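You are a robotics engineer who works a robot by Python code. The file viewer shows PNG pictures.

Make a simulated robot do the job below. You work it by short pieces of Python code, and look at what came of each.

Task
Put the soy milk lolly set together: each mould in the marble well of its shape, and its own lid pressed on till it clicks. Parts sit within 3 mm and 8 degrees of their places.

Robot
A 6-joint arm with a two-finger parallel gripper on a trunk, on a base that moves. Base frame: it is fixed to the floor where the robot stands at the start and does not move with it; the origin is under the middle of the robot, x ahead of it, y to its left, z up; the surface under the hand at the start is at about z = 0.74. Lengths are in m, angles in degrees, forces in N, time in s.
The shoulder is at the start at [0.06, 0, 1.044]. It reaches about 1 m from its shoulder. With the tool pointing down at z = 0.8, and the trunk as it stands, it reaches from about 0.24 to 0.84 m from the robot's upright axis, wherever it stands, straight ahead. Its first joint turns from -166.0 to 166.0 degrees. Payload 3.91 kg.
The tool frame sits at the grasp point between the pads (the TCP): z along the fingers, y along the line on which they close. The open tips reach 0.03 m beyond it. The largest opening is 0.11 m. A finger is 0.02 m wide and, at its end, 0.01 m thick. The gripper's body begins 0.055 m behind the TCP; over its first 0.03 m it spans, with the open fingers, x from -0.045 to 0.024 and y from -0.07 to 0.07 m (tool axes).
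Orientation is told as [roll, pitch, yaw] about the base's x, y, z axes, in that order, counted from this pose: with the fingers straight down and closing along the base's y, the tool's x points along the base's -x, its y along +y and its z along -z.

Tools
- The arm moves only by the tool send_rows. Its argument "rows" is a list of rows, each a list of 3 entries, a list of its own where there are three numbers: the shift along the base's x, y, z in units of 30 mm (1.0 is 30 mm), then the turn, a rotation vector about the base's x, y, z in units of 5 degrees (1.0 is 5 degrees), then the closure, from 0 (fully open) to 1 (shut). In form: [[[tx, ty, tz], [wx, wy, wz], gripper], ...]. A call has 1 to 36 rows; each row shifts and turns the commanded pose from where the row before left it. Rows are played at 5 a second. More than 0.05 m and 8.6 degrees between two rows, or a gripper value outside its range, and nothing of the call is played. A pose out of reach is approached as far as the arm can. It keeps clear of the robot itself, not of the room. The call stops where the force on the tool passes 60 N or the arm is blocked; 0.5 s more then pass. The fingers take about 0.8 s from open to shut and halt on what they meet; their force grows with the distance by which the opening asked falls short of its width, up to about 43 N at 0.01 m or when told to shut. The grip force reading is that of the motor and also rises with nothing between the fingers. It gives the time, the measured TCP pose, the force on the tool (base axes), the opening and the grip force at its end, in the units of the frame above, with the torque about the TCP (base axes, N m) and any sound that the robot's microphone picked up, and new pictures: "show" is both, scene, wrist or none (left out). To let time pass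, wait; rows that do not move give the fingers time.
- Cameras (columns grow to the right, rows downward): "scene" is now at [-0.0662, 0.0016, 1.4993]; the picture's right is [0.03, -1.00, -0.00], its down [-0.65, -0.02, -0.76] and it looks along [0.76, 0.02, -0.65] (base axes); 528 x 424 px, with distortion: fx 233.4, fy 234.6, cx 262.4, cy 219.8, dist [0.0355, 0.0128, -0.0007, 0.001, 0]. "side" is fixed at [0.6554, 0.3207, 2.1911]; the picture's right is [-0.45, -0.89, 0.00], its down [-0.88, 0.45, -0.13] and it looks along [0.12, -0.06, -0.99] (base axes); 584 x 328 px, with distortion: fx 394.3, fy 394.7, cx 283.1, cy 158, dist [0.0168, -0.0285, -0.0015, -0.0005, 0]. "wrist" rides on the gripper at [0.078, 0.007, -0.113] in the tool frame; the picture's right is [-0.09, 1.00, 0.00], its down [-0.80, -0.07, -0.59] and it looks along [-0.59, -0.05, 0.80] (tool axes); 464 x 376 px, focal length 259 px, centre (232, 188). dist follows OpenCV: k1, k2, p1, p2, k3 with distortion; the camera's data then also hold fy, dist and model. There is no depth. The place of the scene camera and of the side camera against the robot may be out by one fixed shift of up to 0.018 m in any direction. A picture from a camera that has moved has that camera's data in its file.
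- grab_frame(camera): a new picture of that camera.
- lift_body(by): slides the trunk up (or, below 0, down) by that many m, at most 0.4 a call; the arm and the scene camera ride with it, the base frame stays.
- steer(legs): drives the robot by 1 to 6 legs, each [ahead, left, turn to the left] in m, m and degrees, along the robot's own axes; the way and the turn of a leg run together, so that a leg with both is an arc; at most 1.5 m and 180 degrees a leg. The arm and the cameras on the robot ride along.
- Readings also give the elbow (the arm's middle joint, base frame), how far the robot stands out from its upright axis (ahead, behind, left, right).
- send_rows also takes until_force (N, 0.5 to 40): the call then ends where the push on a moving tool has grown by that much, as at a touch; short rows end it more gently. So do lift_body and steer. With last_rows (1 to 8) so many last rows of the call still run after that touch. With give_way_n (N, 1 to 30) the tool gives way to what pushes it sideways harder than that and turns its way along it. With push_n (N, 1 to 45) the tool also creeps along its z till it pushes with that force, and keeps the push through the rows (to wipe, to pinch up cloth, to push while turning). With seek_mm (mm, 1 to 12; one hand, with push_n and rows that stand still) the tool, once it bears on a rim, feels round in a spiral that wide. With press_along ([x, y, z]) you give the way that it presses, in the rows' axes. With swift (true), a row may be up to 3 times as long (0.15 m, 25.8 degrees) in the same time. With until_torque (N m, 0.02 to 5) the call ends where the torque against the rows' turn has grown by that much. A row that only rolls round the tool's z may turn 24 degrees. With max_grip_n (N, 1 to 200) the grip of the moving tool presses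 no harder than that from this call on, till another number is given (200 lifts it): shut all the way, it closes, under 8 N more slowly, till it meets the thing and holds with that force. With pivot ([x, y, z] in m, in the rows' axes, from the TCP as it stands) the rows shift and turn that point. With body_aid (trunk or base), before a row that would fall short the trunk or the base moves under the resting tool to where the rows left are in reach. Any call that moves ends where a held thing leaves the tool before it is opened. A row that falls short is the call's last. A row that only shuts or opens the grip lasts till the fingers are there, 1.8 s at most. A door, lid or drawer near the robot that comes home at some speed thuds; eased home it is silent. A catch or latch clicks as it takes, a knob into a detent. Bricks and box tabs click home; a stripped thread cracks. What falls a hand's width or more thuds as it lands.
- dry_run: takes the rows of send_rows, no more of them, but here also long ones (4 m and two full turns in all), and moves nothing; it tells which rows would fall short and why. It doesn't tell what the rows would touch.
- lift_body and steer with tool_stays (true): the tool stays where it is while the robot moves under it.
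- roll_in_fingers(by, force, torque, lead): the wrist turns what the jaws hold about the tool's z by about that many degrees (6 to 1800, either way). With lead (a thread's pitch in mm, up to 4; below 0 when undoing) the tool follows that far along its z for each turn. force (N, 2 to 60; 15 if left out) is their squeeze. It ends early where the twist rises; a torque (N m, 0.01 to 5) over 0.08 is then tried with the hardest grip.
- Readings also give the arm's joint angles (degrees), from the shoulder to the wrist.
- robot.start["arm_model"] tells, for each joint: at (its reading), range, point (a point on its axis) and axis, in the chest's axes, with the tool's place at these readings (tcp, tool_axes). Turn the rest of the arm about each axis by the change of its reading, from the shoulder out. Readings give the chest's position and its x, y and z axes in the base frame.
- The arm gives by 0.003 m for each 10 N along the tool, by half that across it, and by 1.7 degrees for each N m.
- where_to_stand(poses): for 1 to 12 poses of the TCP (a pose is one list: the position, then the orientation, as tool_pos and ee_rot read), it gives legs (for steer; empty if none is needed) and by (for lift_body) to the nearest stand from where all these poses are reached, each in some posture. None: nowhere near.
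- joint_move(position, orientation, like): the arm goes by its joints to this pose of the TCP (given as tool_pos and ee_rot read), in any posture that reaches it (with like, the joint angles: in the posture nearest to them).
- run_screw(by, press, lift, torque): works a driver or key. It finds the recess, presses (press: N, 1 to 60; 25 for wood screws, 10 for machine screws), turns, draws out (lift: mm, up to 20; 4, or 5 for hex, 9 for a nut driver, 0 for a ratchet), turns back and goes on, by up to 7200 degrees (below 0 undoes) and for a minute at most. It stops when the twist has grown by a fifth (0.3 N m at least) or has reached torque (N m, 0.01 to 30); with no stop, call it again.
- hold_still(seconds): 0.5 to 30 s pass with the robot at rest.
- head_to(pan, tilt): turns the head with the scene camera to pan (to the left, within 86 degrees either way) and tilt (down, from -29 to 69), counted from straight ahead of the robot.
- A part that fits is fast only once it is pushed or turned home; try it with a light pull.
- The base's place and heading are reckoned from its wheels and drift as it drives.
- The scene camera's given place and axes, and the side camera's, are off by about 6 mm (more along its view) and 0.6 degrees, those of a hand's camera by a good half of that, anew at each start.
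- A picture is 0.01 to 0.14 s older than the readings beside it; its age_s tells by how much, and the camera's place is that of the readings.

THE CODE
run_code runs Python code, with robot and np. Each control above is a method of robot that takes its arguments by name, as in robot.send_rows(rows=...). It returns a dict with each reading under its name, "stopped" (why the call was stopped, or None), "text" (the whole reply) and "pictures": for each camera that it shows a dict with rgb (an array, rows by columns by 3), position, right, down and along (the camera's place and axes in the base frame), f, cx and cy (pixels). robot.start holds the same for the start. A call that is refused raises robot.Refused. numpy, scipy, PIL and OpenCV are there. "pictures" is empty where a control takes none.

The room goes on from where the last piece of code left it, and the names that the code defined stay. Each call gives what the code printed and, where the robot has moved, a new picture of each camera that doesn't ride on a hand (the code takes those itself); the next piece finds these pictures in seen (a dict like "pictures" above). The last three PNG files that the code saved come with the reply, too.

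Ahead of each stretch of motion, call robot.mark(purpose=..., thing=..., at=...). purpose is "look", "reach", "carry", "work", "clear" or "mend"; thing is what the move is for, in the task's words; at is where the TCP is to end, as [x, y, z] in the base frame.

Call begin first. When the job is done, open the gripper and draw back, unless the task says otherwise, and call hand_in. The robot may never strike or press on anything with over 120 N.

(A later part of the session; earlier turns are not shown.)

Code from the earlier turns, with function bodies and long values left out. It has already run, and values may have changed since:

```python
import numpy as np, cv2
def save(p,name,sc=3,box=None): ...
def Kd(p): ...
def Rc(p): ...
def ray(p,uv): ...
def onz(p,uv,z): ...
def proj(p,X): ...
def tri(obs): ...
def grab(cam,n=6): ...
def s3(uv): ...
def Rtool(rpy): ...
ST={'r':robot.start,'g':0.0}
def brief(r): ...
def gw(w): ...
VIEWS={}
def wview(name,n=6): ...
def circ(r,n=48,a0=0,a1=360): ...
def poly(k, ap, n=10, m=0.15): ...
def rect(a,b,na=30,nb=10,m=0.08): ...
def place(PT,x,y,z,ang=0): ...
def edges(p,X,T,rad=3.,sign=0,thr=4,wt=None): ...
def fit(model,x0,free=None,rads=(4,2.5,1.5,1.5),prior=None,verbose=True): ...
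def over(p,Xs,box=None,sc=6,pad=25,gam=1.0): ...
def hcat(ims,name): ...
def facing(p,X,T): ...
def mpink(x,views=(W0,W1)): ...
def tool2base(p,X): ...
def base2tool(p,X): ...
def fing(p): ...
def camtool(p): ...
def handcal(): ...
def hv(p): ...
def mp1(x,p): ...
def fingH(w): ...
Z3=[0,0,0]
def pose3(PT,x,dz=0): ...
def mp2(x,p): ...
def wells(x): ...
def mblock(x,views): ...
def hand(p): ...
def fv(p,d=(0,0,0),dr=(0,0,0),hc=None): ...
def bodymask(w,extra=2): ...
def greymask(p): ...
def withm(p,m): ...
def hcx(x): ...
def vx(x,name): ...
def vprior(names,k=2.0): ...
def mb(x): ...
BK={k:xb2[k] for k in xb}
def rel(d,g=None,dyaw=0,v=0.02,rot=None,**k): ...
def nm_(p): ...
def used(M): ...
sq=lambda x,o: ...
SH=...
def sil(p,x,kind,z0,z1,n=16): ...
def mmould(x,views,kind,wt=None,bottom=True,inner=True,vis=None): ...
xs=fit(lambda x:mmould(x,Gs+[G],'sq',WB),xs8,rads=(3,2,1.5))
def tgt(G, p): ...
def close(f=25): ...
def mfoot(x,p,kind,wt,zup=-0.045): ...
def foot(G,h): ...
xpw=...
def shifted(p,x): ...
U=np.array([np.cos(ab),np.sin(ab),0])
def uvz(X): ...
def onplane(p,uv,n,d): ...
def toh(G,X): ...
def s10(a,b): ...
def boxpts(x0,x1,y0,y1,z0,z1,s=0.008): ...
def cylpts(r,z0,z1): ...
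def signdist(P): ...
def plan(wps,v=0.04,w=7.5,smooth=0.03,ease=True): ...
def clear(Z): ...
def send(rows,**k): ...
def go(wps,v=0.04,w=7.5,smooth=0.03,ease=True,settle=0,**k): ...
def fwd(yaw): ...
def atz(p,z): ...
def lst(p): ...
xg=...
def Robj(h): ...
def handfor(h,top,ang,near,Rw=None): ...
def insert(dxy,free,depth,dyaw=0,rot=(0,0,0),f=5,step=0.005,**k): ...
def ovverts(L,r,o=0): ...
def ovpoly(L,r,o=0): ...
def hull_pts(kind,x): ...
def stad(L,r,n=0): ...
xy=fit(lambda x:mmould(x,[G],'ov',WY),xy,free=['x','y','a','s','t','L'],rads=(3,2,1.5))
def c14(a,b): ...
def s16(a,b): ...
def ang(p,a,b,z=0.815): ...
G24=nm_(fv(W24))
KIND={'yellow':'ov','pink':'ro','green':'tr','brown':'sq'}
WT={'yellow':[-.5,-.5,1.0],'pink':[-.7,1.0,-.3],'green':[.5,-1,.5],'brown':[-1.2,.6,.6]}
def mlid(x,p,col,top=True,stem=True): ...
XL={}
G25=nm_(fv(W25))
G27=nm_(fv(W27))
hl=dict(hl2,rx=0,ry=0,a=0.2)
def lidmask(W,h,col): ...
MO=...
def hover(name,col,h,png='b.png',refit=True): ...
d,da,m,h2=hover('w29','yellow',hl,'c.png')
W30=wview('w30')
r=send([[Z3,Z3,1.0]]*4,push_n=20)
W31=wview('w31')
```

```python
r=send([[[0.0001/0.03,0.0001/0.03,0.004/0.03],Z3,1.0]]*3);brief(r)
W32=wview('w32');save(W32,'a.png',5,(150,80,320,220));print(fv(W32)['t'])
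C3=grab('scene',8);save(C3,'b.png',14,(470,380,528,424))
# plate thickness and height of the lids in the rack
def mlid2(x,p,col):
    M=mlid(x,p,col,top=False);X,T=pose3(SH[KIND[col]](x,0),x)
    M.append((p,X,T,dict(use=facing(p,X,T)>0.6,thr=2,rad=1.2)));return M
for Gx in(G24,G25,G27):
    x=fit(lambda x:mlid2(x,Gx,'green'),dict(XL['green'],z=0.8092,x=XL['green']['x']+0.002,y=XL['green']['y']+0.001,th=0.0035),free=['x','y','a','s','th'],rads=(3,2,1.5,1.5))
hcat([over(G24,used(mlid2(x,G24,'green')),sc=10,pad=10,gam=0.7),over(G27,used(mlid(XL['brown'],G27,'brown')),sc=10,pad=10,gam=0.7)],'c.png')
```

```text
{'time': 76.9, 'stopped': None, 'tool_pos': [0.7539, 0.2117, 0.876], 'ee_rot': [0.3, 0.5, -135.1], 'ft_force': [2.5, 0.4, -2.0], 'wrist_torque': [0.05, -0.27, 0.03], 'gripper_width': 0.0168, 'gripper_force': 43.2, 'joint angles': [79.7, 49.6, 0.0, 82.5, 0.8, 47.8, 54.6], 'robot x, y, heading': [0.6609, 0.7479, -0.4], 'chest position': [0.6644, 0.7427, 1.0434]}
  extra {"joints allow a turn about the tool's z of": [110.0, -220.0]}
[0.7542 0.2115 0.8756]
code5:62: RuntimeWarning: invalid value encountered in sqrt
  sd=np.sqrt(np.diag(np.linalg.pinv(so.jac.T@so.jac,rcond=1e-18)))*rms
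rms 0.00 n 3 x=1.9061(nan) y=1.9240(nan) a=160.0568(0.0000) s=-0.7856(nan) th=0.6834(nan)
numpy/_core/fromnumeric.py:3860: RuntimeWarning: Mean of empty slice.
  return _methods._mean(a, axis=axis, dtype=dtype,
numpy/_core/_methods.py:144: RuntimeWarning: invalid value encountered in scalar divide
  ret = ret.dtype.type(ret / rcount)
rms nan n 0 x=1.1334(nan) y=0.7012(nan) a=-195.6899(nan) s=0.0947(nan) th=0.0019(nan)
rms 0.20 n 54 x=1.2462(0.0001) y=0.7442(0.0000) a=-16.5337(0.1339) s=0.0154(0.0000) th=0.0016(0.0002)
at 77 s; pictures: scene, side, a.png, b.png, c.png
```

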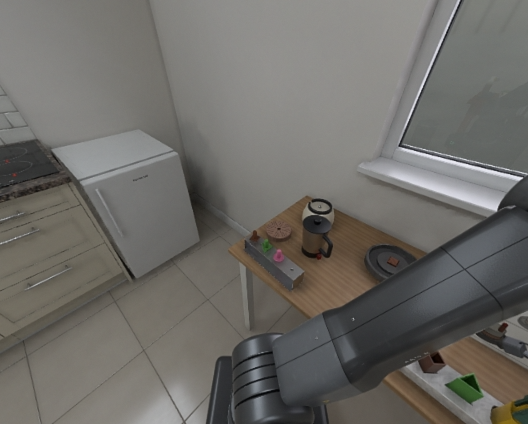

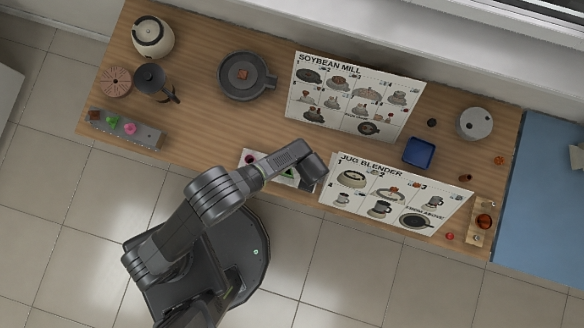

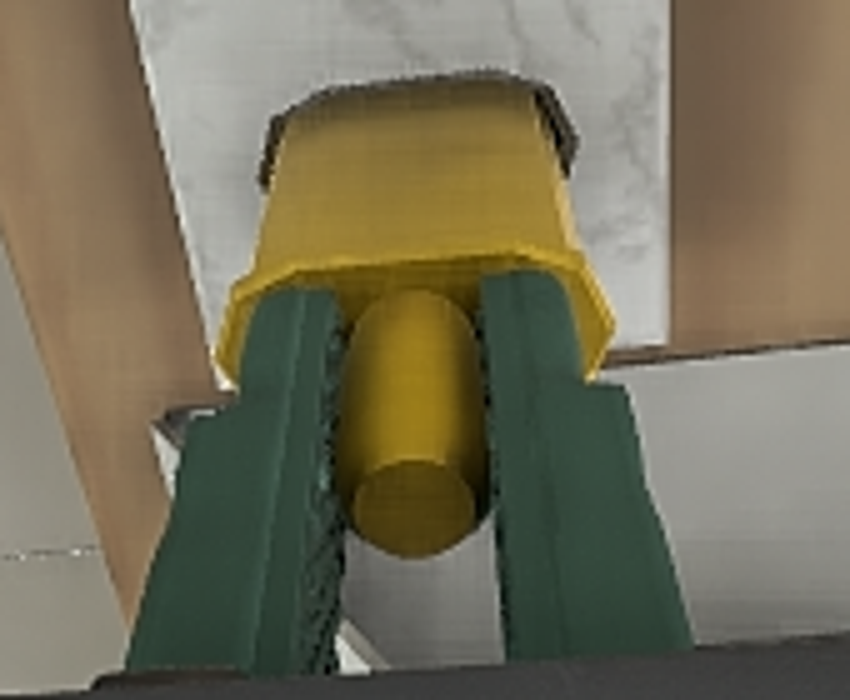

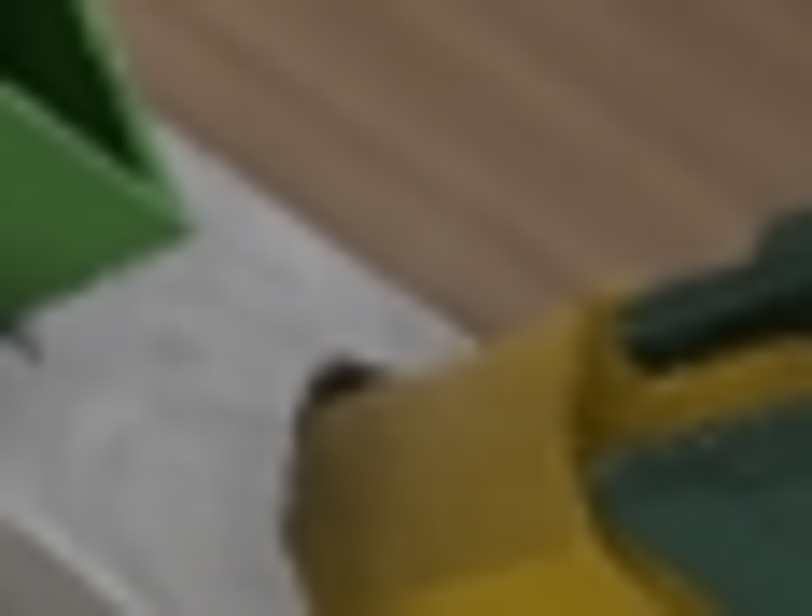

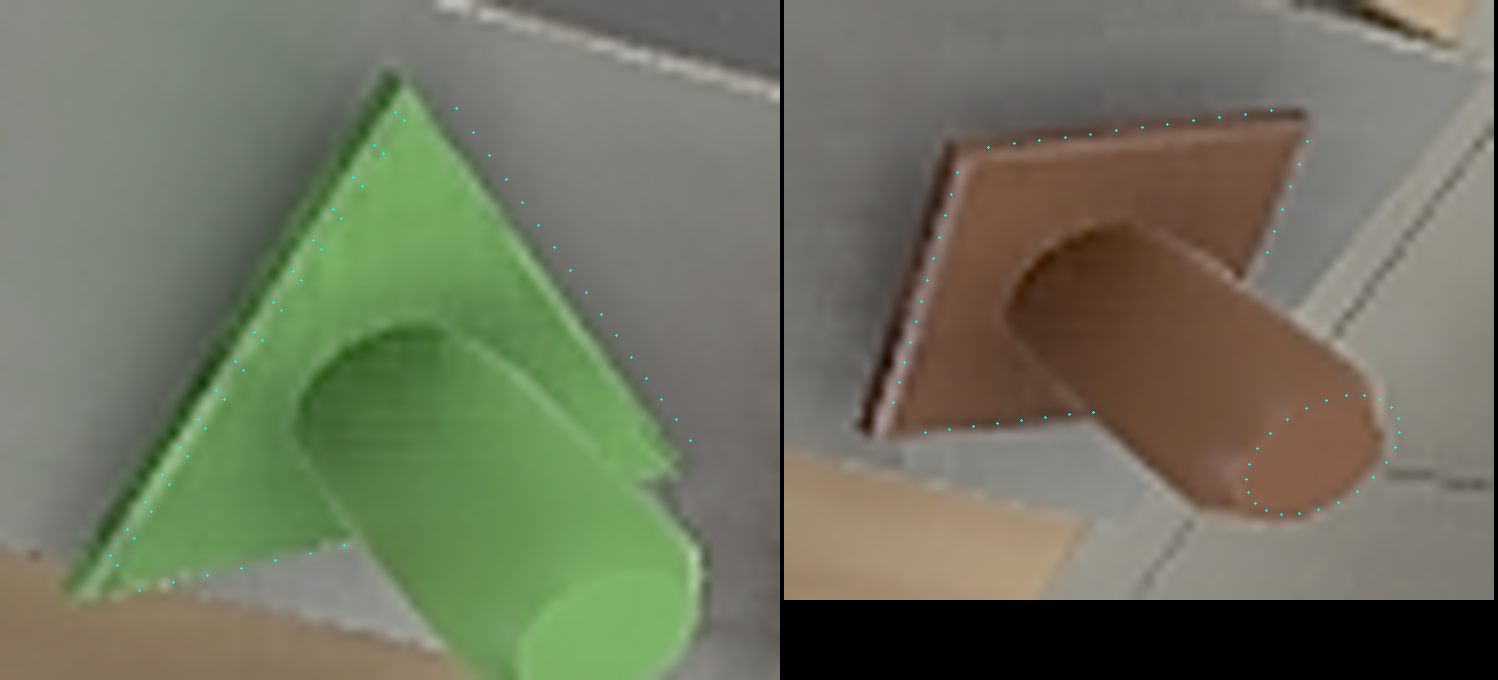

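```python
ST['cp'][2]=0.8763
r=send([[[0.0003/0.03,0.0001/0.03,-0.0028/0.03],Z3,1.0]]*2);brief(r)
robot.mark(purpose='clear',thing='yellow lid',at=lst(atz(ST['cp'],0.925)))
r=send([[Z3,Z3,gw(0.036)]]);brief(r)
W33=wview('w33')
pl=np.array([1.2458,0.7432,0.8092]);yl=-16.5
robot.mark(purpose='reach',thing='green lid',at=lst(atz(pl,0.845)))
r=go([(atz(ST['cp'],0.925),ST['cr'][2],gw(0.036)),(atz(ST['cp']+0.06*U,0.93),ST['cr'][2]+4,gw(0.036)),(atz(pl,0.905),yl,gw(0.036)),(atz(pl,0.888),yl,gw(0.036))],v=0.045,smooth=0.02,settle=1)
W34=wview('w34');save(W34,'a.png',3);G=nm_(fv(W34))
XL['green']=fit(lambda x:mlid(x,G,'green'),dict(XL['green'],x=pl[0],y=pl[1],z=0.8092,s=0.0151,hh=0.036),free=['x','y','a','s','hh','rt'],rads=(5,3,2,1.5))
XL['brown']=fit(lambda x:mlid(x,G,'brown'),dict(XL['brown'],x=1.2965,y=0.791,z=0.8092,s=0.017,hh=0.036),free=['x','y','a','s','hh'],rads=(5,3,2,1.5))
XL['pink']=fit(lambda x:mlid(x,G,'pink'),dict(XL['pink'],x=1.1945,y=0.696,z=0.8092,s=0.02,hh=0.036),free=['x','y','s','hh'],rads=(5,3,2,1.5))
print(np.hypot(XL['pink']['x']-XL['brown']['x'],XL['pink']['y']-XL['brown']['y'])/2,G['t'])
hcat([over(G,sum([used(mlid(XL[c],G,c)) for c in('pink','green','brown')],[]),sc=5,pad=8,gam=0.7)],'b.png')
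C5=grab('scene',8);save(C5,'c.png',10,(400,330,528,424))
```

```text
{'time': 77.4, 'stopped': None, 'tool_pos': [0.7542, 0.2122, 0.8709], 'ee_rot': [0.2, 0.2, -135.1], 'ft_force': [1.7, -0.2, 3.5], 'wrist_torque': [-0.03, -0.14, 0.01], 'gripper_width': 0.0168, 'gripper_force': 42.9, 'joint angles': [79.5, 50.0, 0.0, 82.6, 0.4, 47.3, 54.9], 'robot x, y, heading': [0.6609, 0.7479, -0.4], 'chest position': [0.6643, 0.7428, 1.0435]}
  extra {"joints allow a turn about the tool's z of": [110.0, -220.0]}
{'time': 78.6, 'stopped': None, 'tool_pos': [0.7539, 0.2123, 0.8707], 'ee_rot': [0.2, 0.5, -135.1], 'ft_force': [0.0, 0.1, 0.2], 'wrist_torque': [0.01, 0.01, 0.02], 'gripper_width': 0.0356, 'gripper_force': 0.0, 'joint angles': [79.6, 50.1, 0.0, 82.6, 0.6, 47.4, 54.8], 'robot x, y, heading': [0.6609, 0.7479, -0.4], 'chest position': [0.6641, 0.7428, 1.0434]}
  extra {'mean force': [0.3, 0.02, 0.41], "joints allow a turn about the tool's z of": [110.0, -220.0]}
clearance [0.013 0.181] rows 20
{'time': 83.7, 'stopped': None, 'tool_pos': [1.2473, 0.7441, 0.8865], 'ee_rot': [0.0, 0.3, -16.8], 'ft_force': [-0.5, 0.9, -0.3], 'wrist_torque': [-0.01, 0.03, -0.01], 'gripper_width': 0.0356, 'gripper_force': 0.0, 'joint angles': [-7.3, 47.7, 0.0, 84.2, 0.2, 48.3, 23.7], 'robot x, y, heading': [0.6609, 0.7479, -0.4], 'chest position': [0.6669, 0.7441, 1.0448]}
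  extra {"joints allow a turn about the tool's z of": [150.0, -190.0]}
  cmd [1.2458 0.7432 0.888 ] [  0.    0.  -16.5] err [ 0.0015  0.0009 -0.0015]
rms 0.34 n 58 x=1.2463(0.0001) y=0.7448(0.0001) a=-16.5108(0.1950) s=0.0152(0.0001) hh=0.0368(0.0003) rt=0.0065(0.0001)
rms 0.32 n 38 x=1.2962(0.0001) y=0.7935(0.0001) a=-26.4939(0.4799) s=0.0170(0.0001) hh=0.0361(0.0002)
rms 0.30 n 60 x=1.1947(0.0000) y=0.6987(0.0001) s=0.0201(0.0000) hh=0.0373(0.0002)
0.06948442790473282 [1.2476 0.7439 0.8872]
at 84 s; pictures: scene, side, a.png, b.png, c.png
```

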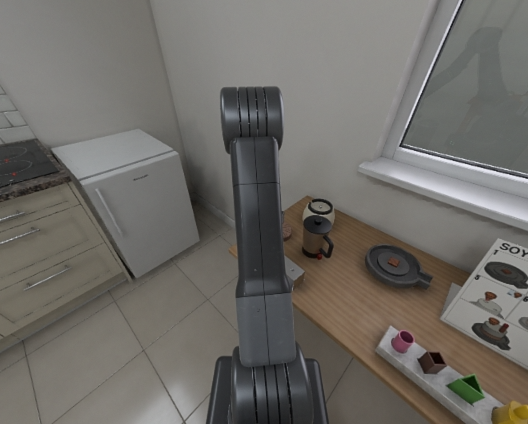

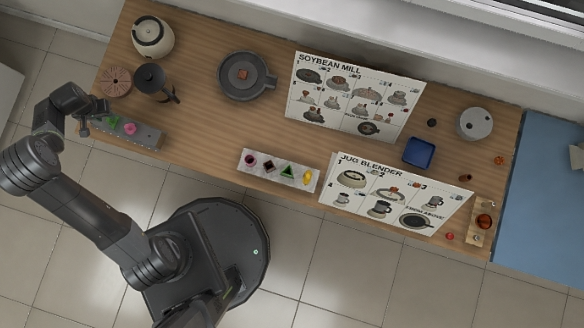

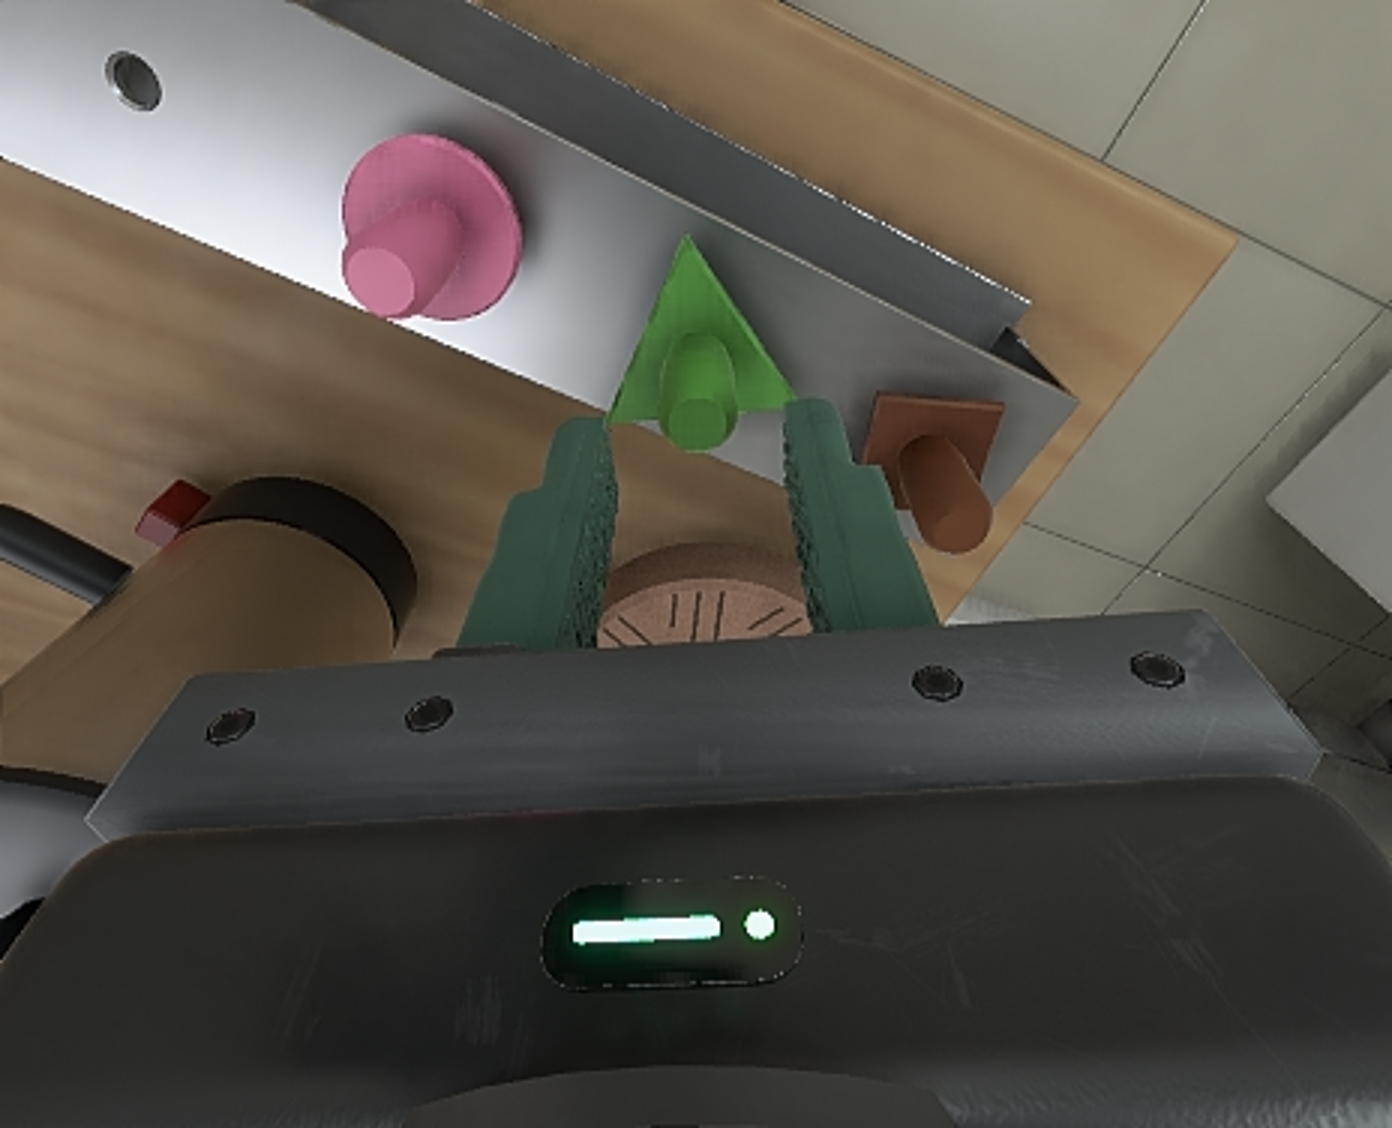

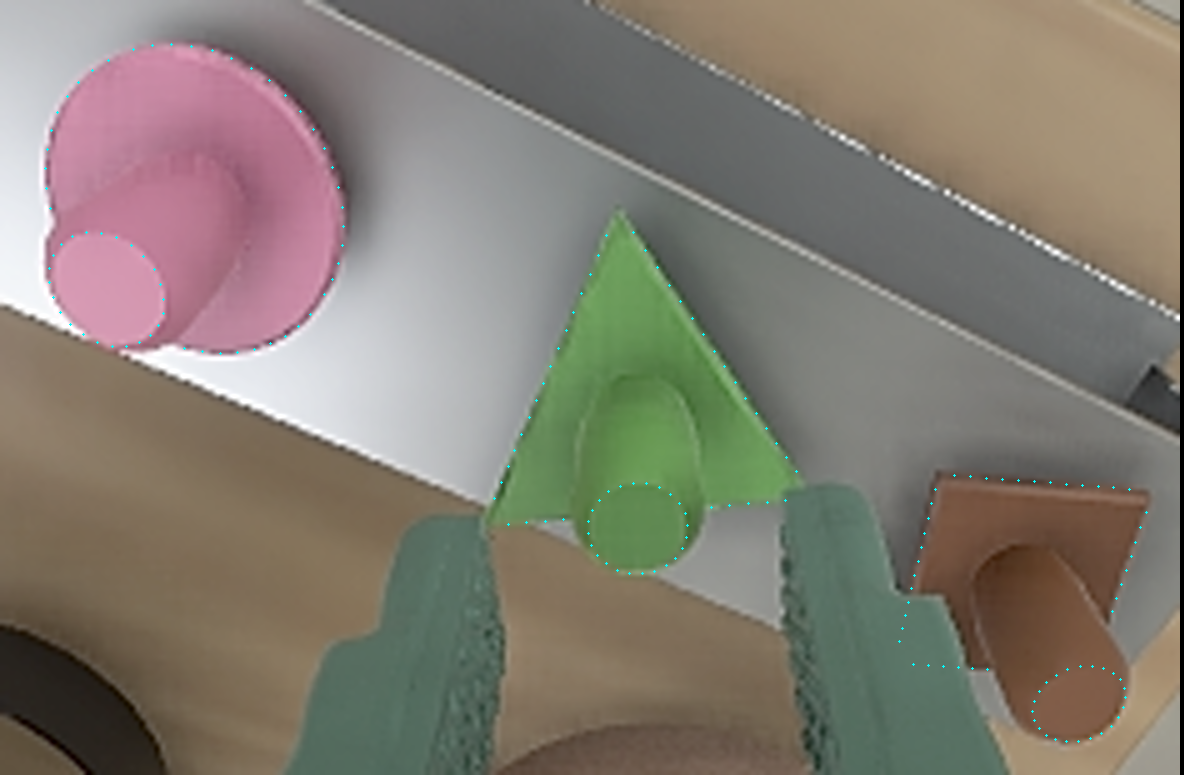

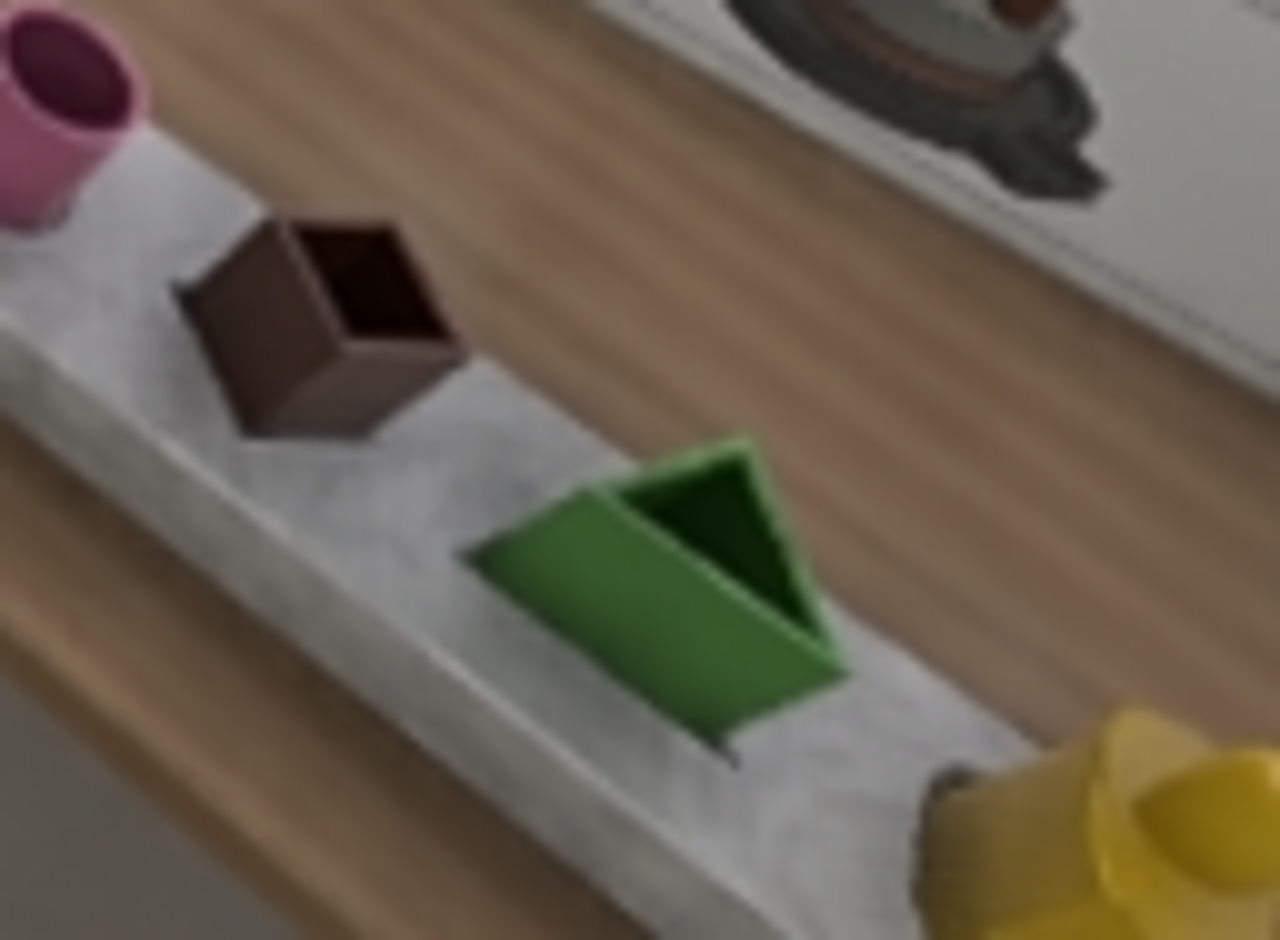

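```python
def picklid(col,G,yaw,nm):
    L=XL[col]
    d=np.array([L['x'],L['y'],0.8455])-G['t']
    r=go([(ST['cp']+d,yaw,gw(0.030),-0.25)],v=0.02)
    assert abs(r['ft_force'][2])<5
    r=close(40);assert 0.014<r['gripper_width']<0.019
    W=wview(nm);q=nm_(hv(W));z=0.8092-fv(W)['t'][2]
    h=fit(lambda x:mlid(x,q,col),dict(L,x=0,y=0.0005,z=z,a=L['a']-yaw,rx=0,ry=0),free=['x','y','z']+(['a'] if col!='pink' else []),rads=(4,3,2,1.5));print('z by height',z)
    hcat([over(q,used(mlid(h,q,col)),sc=6,pad=15,gam=0.7)],'a.png')
    return h
def carrylid(col,h,ang,near,nm,ztop=0.96):
    M=MO[col];t,e=handfor(h,[M['x'],M['y'],0.903],ang,near);print(t,e)
    robot.mark(purpose='carry',thing=col+' lid',at=lst(atz(t,0.872)))
    rows1,Z1=plan([(atz(ST['cp'],0.915),ST['cr'][2],1.0,-0.25)],v=0.014,ease=False)
    keep=(ST['cp'].copy(),ST['cr'].copy());ST['cp']=Z1[-1,:3].copy();ST['cr']=Z1[-1,3:6].copy()
    rows2,Z2=plan([(atz(ST['cp'],ztop+0.005),ST['cr'][2],1.0,-0.25),(atz(t,ztop-0.005),e[2],1.0,-0.25),(t,e[2],1.0,-0.25)],v=0.04,smooth=0.02)
    ST['cp'],ST['cr']=keep
    print('clear',clear(Z2).min(1),len(rows1)+len(rows2));assert clear(Z2).min()>0.01
    r=send(rows1+rows2+[[Z3,Z3,1.0]]*2);brief(r)
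    wview(nm)
hl=picklid('green',G,-16.3,'w35')
carrylid('green',hl,BK['ab']+90+120,-103,'w36')
d,da,m,h2=hover('w36','green',hl)
save(VIEWS['w36'],'c.png',3)
```

```text
clearance [0.705 0.553] rows 4
{'time': 84.9, 'stopped': None, 'tool_pos': [1.2448, 0.7448, 0.8445], 'ee_rot': [0.1, 0.1, -16.3], 'ft_force': [0.2, -0.9, -0.6], 'wrist_torque': [-0.01, 0.01, 0.01], 'gripper_width': 0.0302, 'gripper_force': 0.0, 'joint angles': [-7.5, 51.9, 0.0, 85.3, 0.1, 42.7, 23.3], 'robot x, y, heading': [0.6609, 0.7479, -0.4], 'chest position': [0.667, 0.7442, 1.0448]}
  extra {"joints allow a turn about the tool's z of": [150.0, -190.0]}
  cmd [1.2446 0.744  0.8463] [  0.    -0.25 -16.3 ] err [ 0.0002  0.0008 -0.0018]
{'time': 85.7, 'stopped': None, 'tool_pos': [1.2446, 0.745, 0.8446], 'ee_rot': [0.1, 0.2, -16.3], 'ft_force': [0.5, 0.3, 0.5], 'wrist_torque': [0.02, -0.03, 0.0], 'gripper_width': 0.0168, 'gripper_force': 42.7, 'joint angles': [-7.5, 51.9, 0.0, 85.3, 0.1, 42.7, 23.3], 'robot x, y, heading': [0.6609, 0.7479, -0.4], 'chest position': [0.667, 0.7442, 1.0448]}
  extra {'mean force': [0.24, -0.09, 0.2], "joints allow a turn about the tool's z of": [150.0, -190.0]}
rms 0.27 n 32 x=0.0015(0.0002) y=0.0004(0.0001) z=-0.0367(0.0003) a=-0.2233(0.2755)
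z by height -0.0359703162711994
[0.8035 0.2637 0.9397] [   0.        0.     -103.3438]
clear [0.105 0.217] 24
{'time': 91.6, 'stopped': None, 'tool_pos': [0.804, 0.2622, 0.9375], 'ee_rot': [-0.1, -0.2, -103.2], 'ft_force': [0.0, 0.7, -0.9], 'wrist_torque': [0.0, 0.01, 0.0], 'gripper_width': 0.0168, 'gripper_force': 42.7, 'joint angles': [72.4, 39.2, 0.0, 89.9, -0.3, 50.6, 30.7], 'robot x, y, heading': [0.6609, 0.7479, -0.4], 'chest position': [0.6636, 0.7436, 1.0431]}
  extra {'mean force': [0.18, -0.03, -0.17], "joints allow a turn about the tool's z of": [140.0, -200.0]}
rms 0.27 n 31 x=0.0012(0.0001) y=0.0002(0.0001) rx=-0.1739(0.2519) ry=0.5181(0.2055) a=-0.1690(0.4985)
rms 0.44 n 66 x=0.8037(0.0001) y=0.2609(0.0002) a=136.7567(0.2995)
offset [-0.0001  0.0001] dyaw 0.22 lid axis [0.11 0.22] t [0.8038 0.2625 0.9386] cmd [0.8035 0.2637 0.9397]
at 92 s; pictures: scene, side, a.png, b.png, c.png
```

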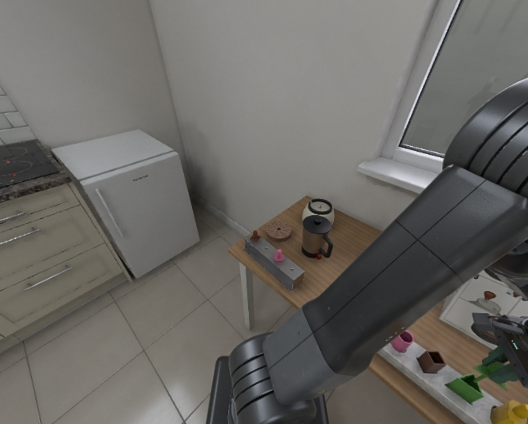

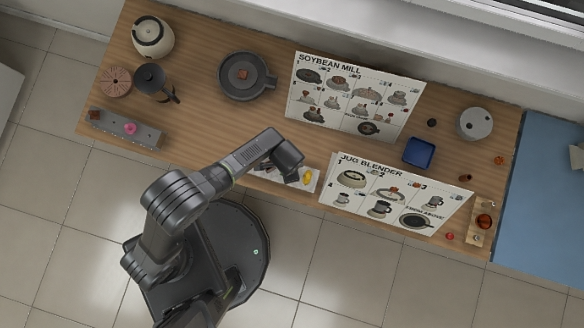

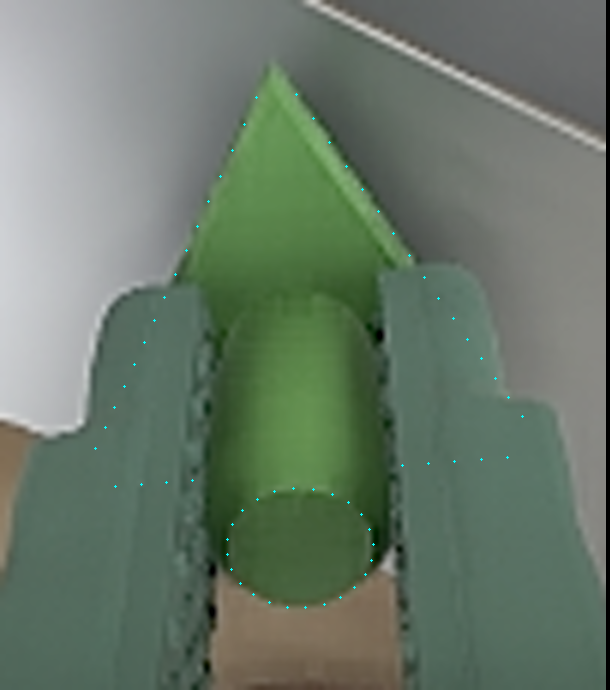

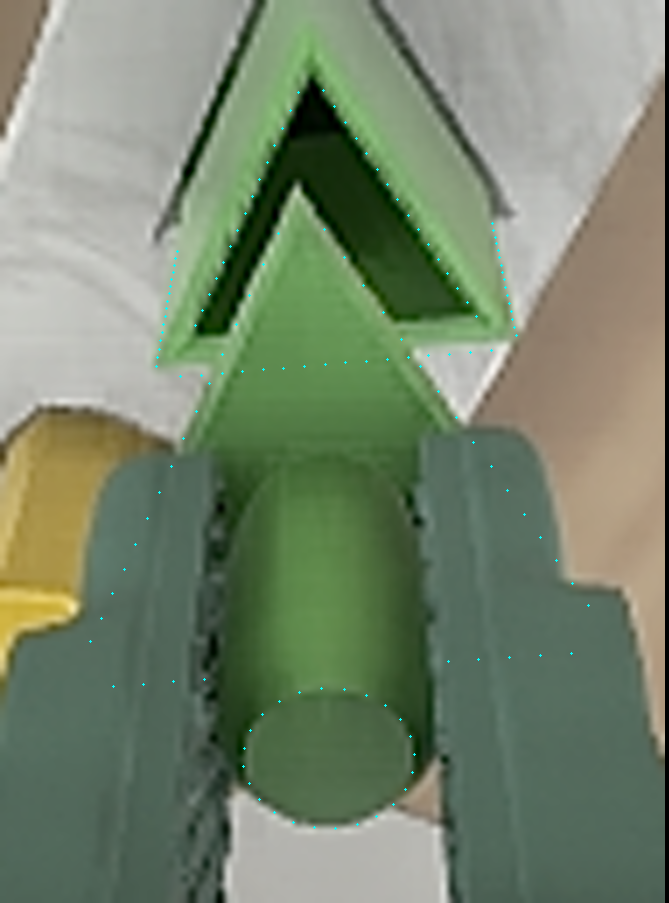

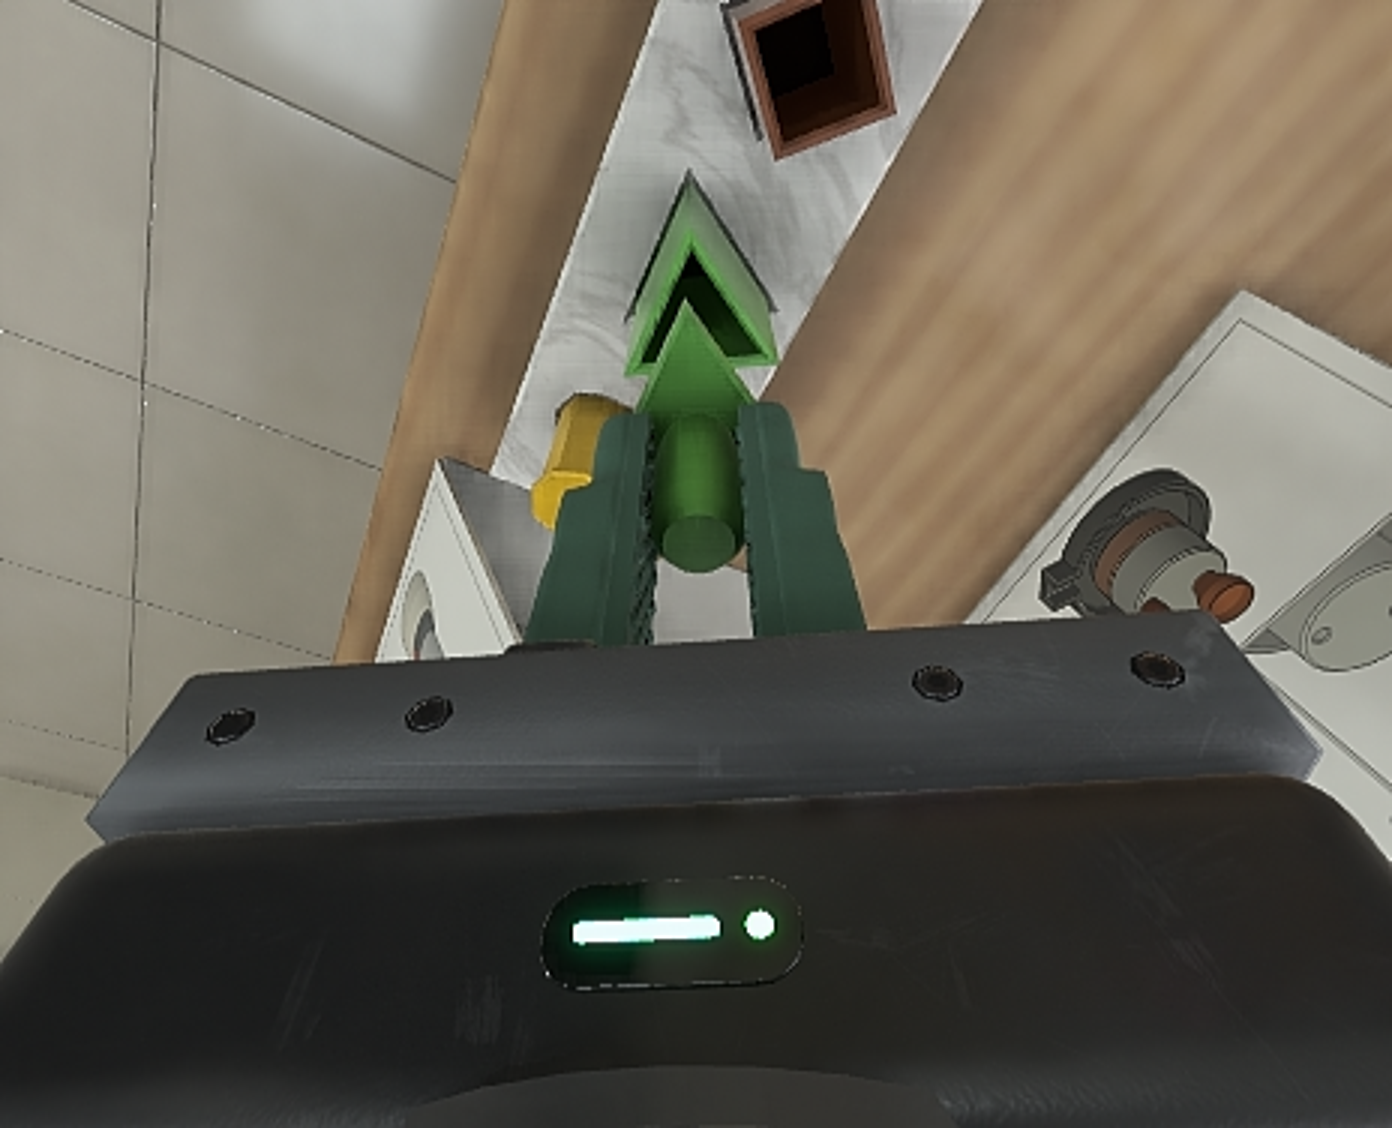

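```python
r=go([(atz(ST['cp']+np.array([0,0.0005,0]),0.890),ST['cr'][2]+0.1,1.0,-0.15)],v=0.015,settle=1)
W37=wview('w37');d,da,m,h2=hover('w37','green',hl,'c.png')
```

```text
clearance [0.091 0.192] rows 5
{'time': 93.0, 'stopped': None, 'tool_pos': [0.8052, 0.2633, 0.8892], 'ee_rot': [-0.1, -0.2, -103.2], 'ft_force': [0.3, -0.4, -0.6], 'wrist_torque': [0.0, -0.02, -0.03], 'gripper_width': 0.0168, 'gripper_force': 42.5, 'joint angles': [72.3, 44.3, 0.0, 91.5, -0.3, 43.9, 30.8], 'robot x, y, heading': [0.6609, 0.7479, -0.4], 'chest position': [0.6637, 0.7435, 1.0431]}
  extra {"joints allow a turn about the tool's z of": [140.0, -200.0]}
  cmd [0.8035 0.2642 0.89  ] [  -0.       -0.15   -103.2438] err [ 0.0017 -0.0009 -0.0008]
rms 0.37 n 31 x=0.0022(0.0002) y=0.0004(0.0003) rx=0.1164(0.4256) ry=-0.9486(0.2982) a=1.3270(0.8562)
rms nan n 0 x=0.8201(nan) y=0.2954(nan) a=30.0222(nan)
offset [0.0153 0.0337] dyaw 13.43 lid axis [0.1  0.21] t [0.8048 0.2634 0.8892] cmd [0.8035 0.2642 0.89  ]
at 93 s; pictures: scene, side, c.png
```

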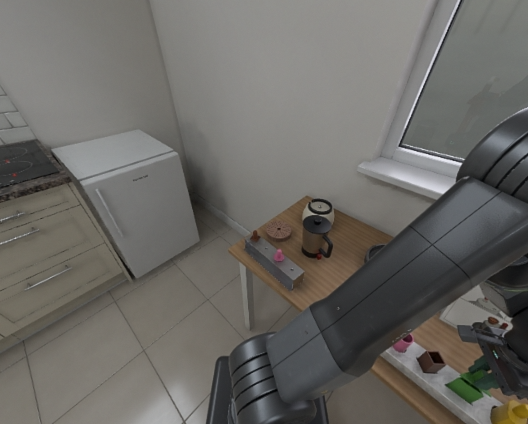

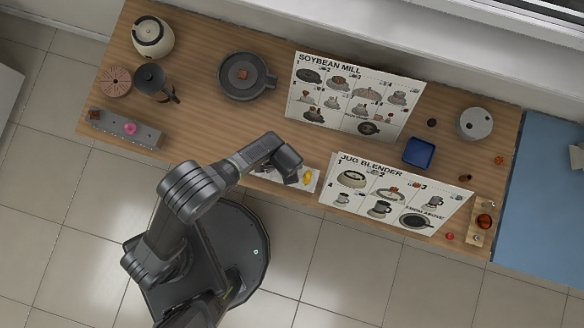

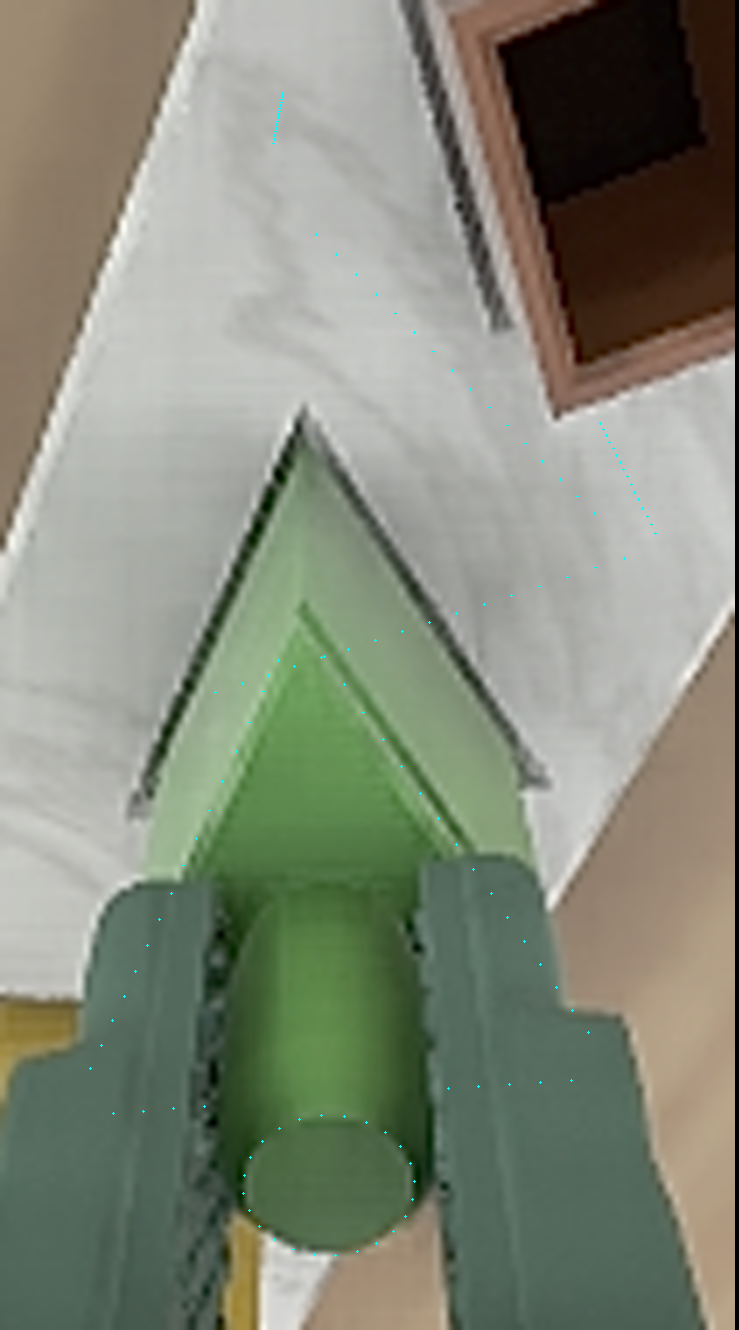

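```python
def mrim(x,p,col):
    k=KIND[col];X,T=pose3(SH[k](x,0),x)
    return [(p,X,T,dict(use=facing(p,X,T)<0.05,thr=2.5,wt=WT[col]))]
Ga=withm(fv(VIEWS['w36']),lidmask(VIEWS['w36'],hl,'green'));Gb=withm(fv(W37),lidmask(W37,hl,'green'))
ba=fit(lambda x:mrim(x,Ga,'brown'),MO['brown'],free=['x','y'],rads=(5,3,2))
bb=fit(lambda x:mrim(x,Gb,'brown'),MO['brown'],free=['x','y'],rads=(5,3,2))
ma=fit(lambda x:mmould(x,[Ga],'tr',WT['green'],bottom=False,vis=0.03),MO['green'],free=['x','y','a','t'],rads=(3,2,1.5))
mb_=dict(ma,x=ma['x']+bb['x']-ba['x'],y=ma['y']+bb['y']-ba['y'])
c=Gb['t']+Gb['Rh']@np.array([hl['x'],hl['y'],hl['z']-0.008]);d=np.array([mb_['x'],mb_['y']])-c[:2];print(d)
hcat([over(Gb,[pose3(SH['tr'](mb_,0),mb_)[0],sil(Gb,mb_,'tr',0,-0.05)[0]]+used(mrim(bb,Gb,'brown')),sc=7,pad=10,gam=0.9)],'a.png')
```

```text
rms 0.08 n 21 x=0.8513(0.0000) y=0.3121(0.0000)
rms 0.08 n 22 x=0.8520(0.0000) y=0.3113(0.0000)
rms 0.44 n 67 x=0.8038(0.0001) y=0.2614(0.0004) a=136.8097(0.2899) t=0.0025(0.0002)
[-0.0001 -0.0011]
at 93 s; pictures: a.png
```

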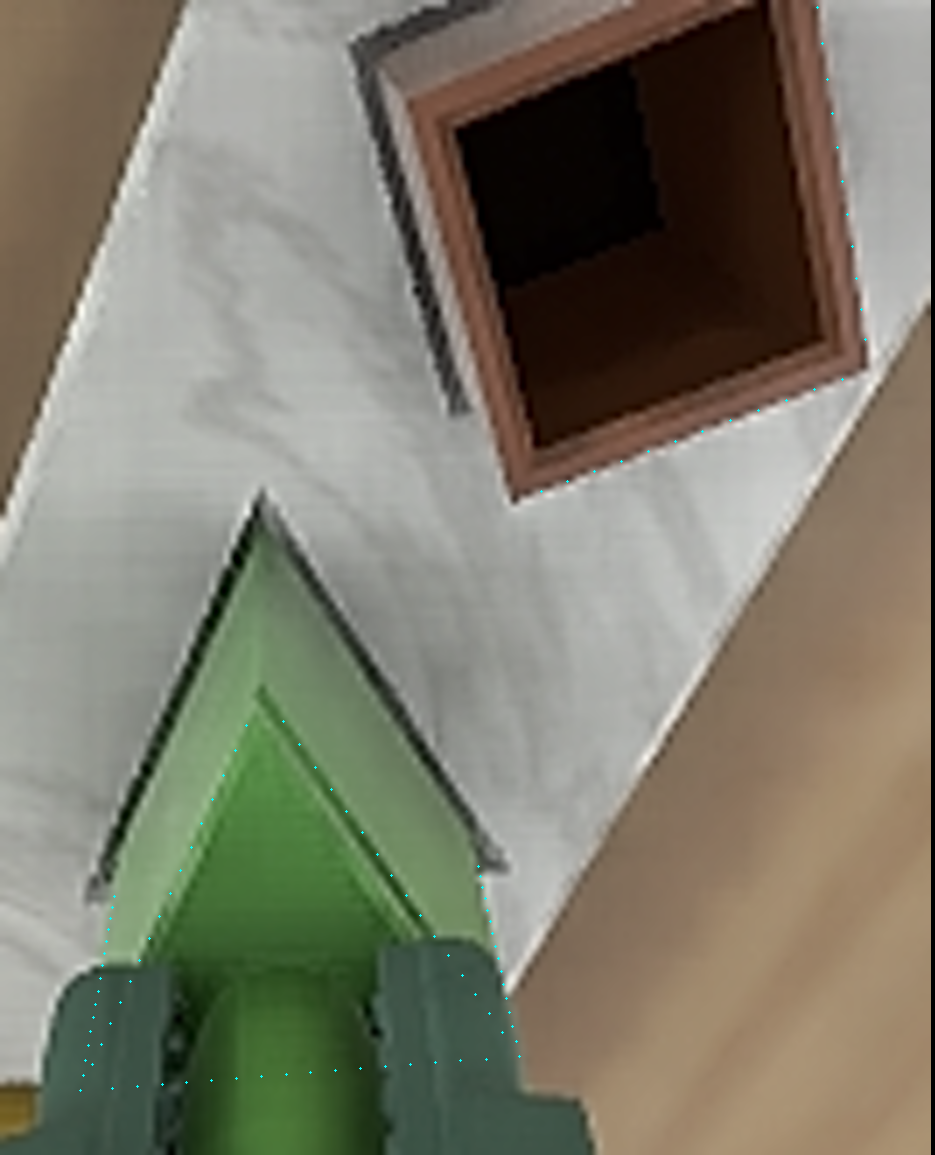

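```python
robot.mark(purpose='work',thing='green lid',at=lst(atz(ST['cp'],0.873)))
r=insert([-0.0001,-0.0006],0.003,0.024,f=16,step=0.003)
W38=wview('w38');save(W38,'a.png',5,(150,60,320,220));print(fv(W38)['t'],fv(W38)['t'][2]+hl['z'])
```

```text
{'time': 95.3, 'stopped': "stopped in row 9: the force on the tool changed by as much as was asked; the commanded pose now lies on the row's line, as far along as the tool got", 'tool_pos': [0.804, 0.2635, 0.8716], 'ee_rot': [-0.1, -0.2, -103.2], 'ft_force': [0.3, -0.6, 2.4], 'wrist_torque': [-0.03, -0.02, -0.03], 'gripper_width': 0.0168, 'gripper_force': 42.9, 'joint angles': [72.5, 46.1, 0.0, 91.7, -0.3, 41.9, 30.6], 'robot x, y, heading': [0.6609, 0.7479, -0.4], 'chest position': [0.6636, 0.7436, 1.043]}
  extra {"joints allow a turn about the tool's z of": [140.0, -200.0], 'heard': 'snap', 'stopped in row 9': "the force on the tool changed by as much as was asked; the commanded pose now lies on the row's line, as far along as the tool got"}
  err [ 0.0006 -0.0001  0.    ]
[0.8038 0.2635 0.8726] 0.8359270990221171
at 95 s; pictures: scene, side, a.png
```

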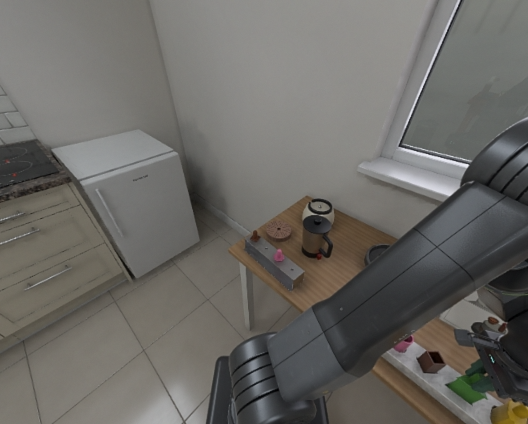

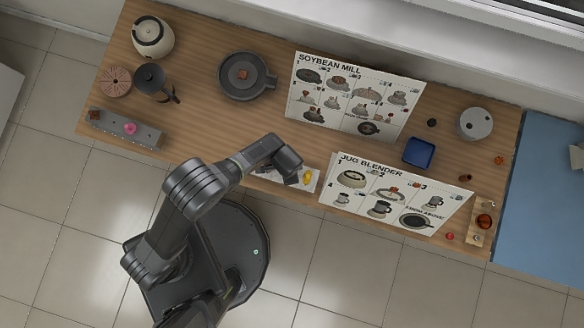

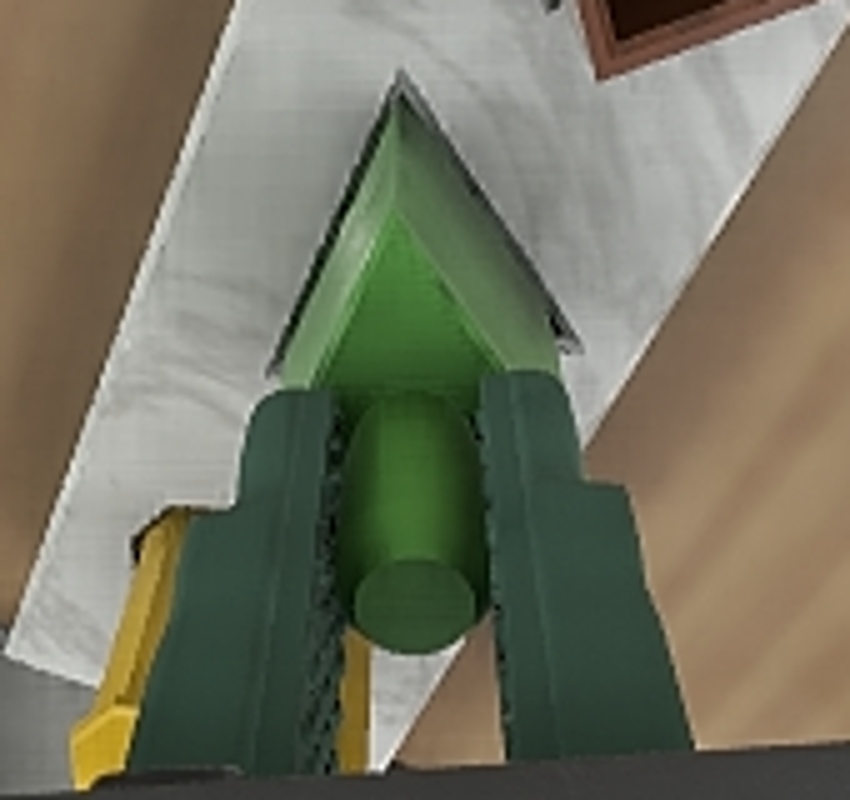

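```python
def pull(nm,box):
    A=grab('scene',8)
    r=send([[[0,0,0.0035/0.03],Z3,1.0]]*2);brief(r)
    W=wview(nm);B=grab('scene',8);print(fv(W)['t'])
    sc=12
    hcat([cv2.resize((255*(p['rgb'][box[1]:box[3],box[0]:box[2]]/255.)**0.7).astype(np.uint8),None,fx=sc,fy=sc,interpolation=cv2.INTER_CUBIC) for p in(A,B)],'b.png')
    save(W,'a.png',5,(150,60,320,220))
pull('w39',(440,360,500,410))
```

```text
{'time': 96.2, 'stopped': None, 'tool_pos': [0.8034, 0.2632, 0.8787], 'ee_rot': [-0.1, -0.2, -103.2], 'ft_force': [0.0, -0.7, -1.0], 'wrist_torque': [-0.02, -0.04, 0.05], 'gripper_width': 0.0168, 'gripper_force': 42.7, 'joint angles': [72.5, 45.2, 0.0, 91.7, -0.2, 42.7, 30.6], 'robot x, y, heading': [0.6609, 0.7479, -0.4], 'chest position': [0.6637, 0.7435, 1.0431]}
  extra {"joints allow a turn about the tool's z of": [140.0, -200.0]}
[0.8036 0.2637 0.8798]
at 96 s; pictures: scene, side, b.png, a.png
```

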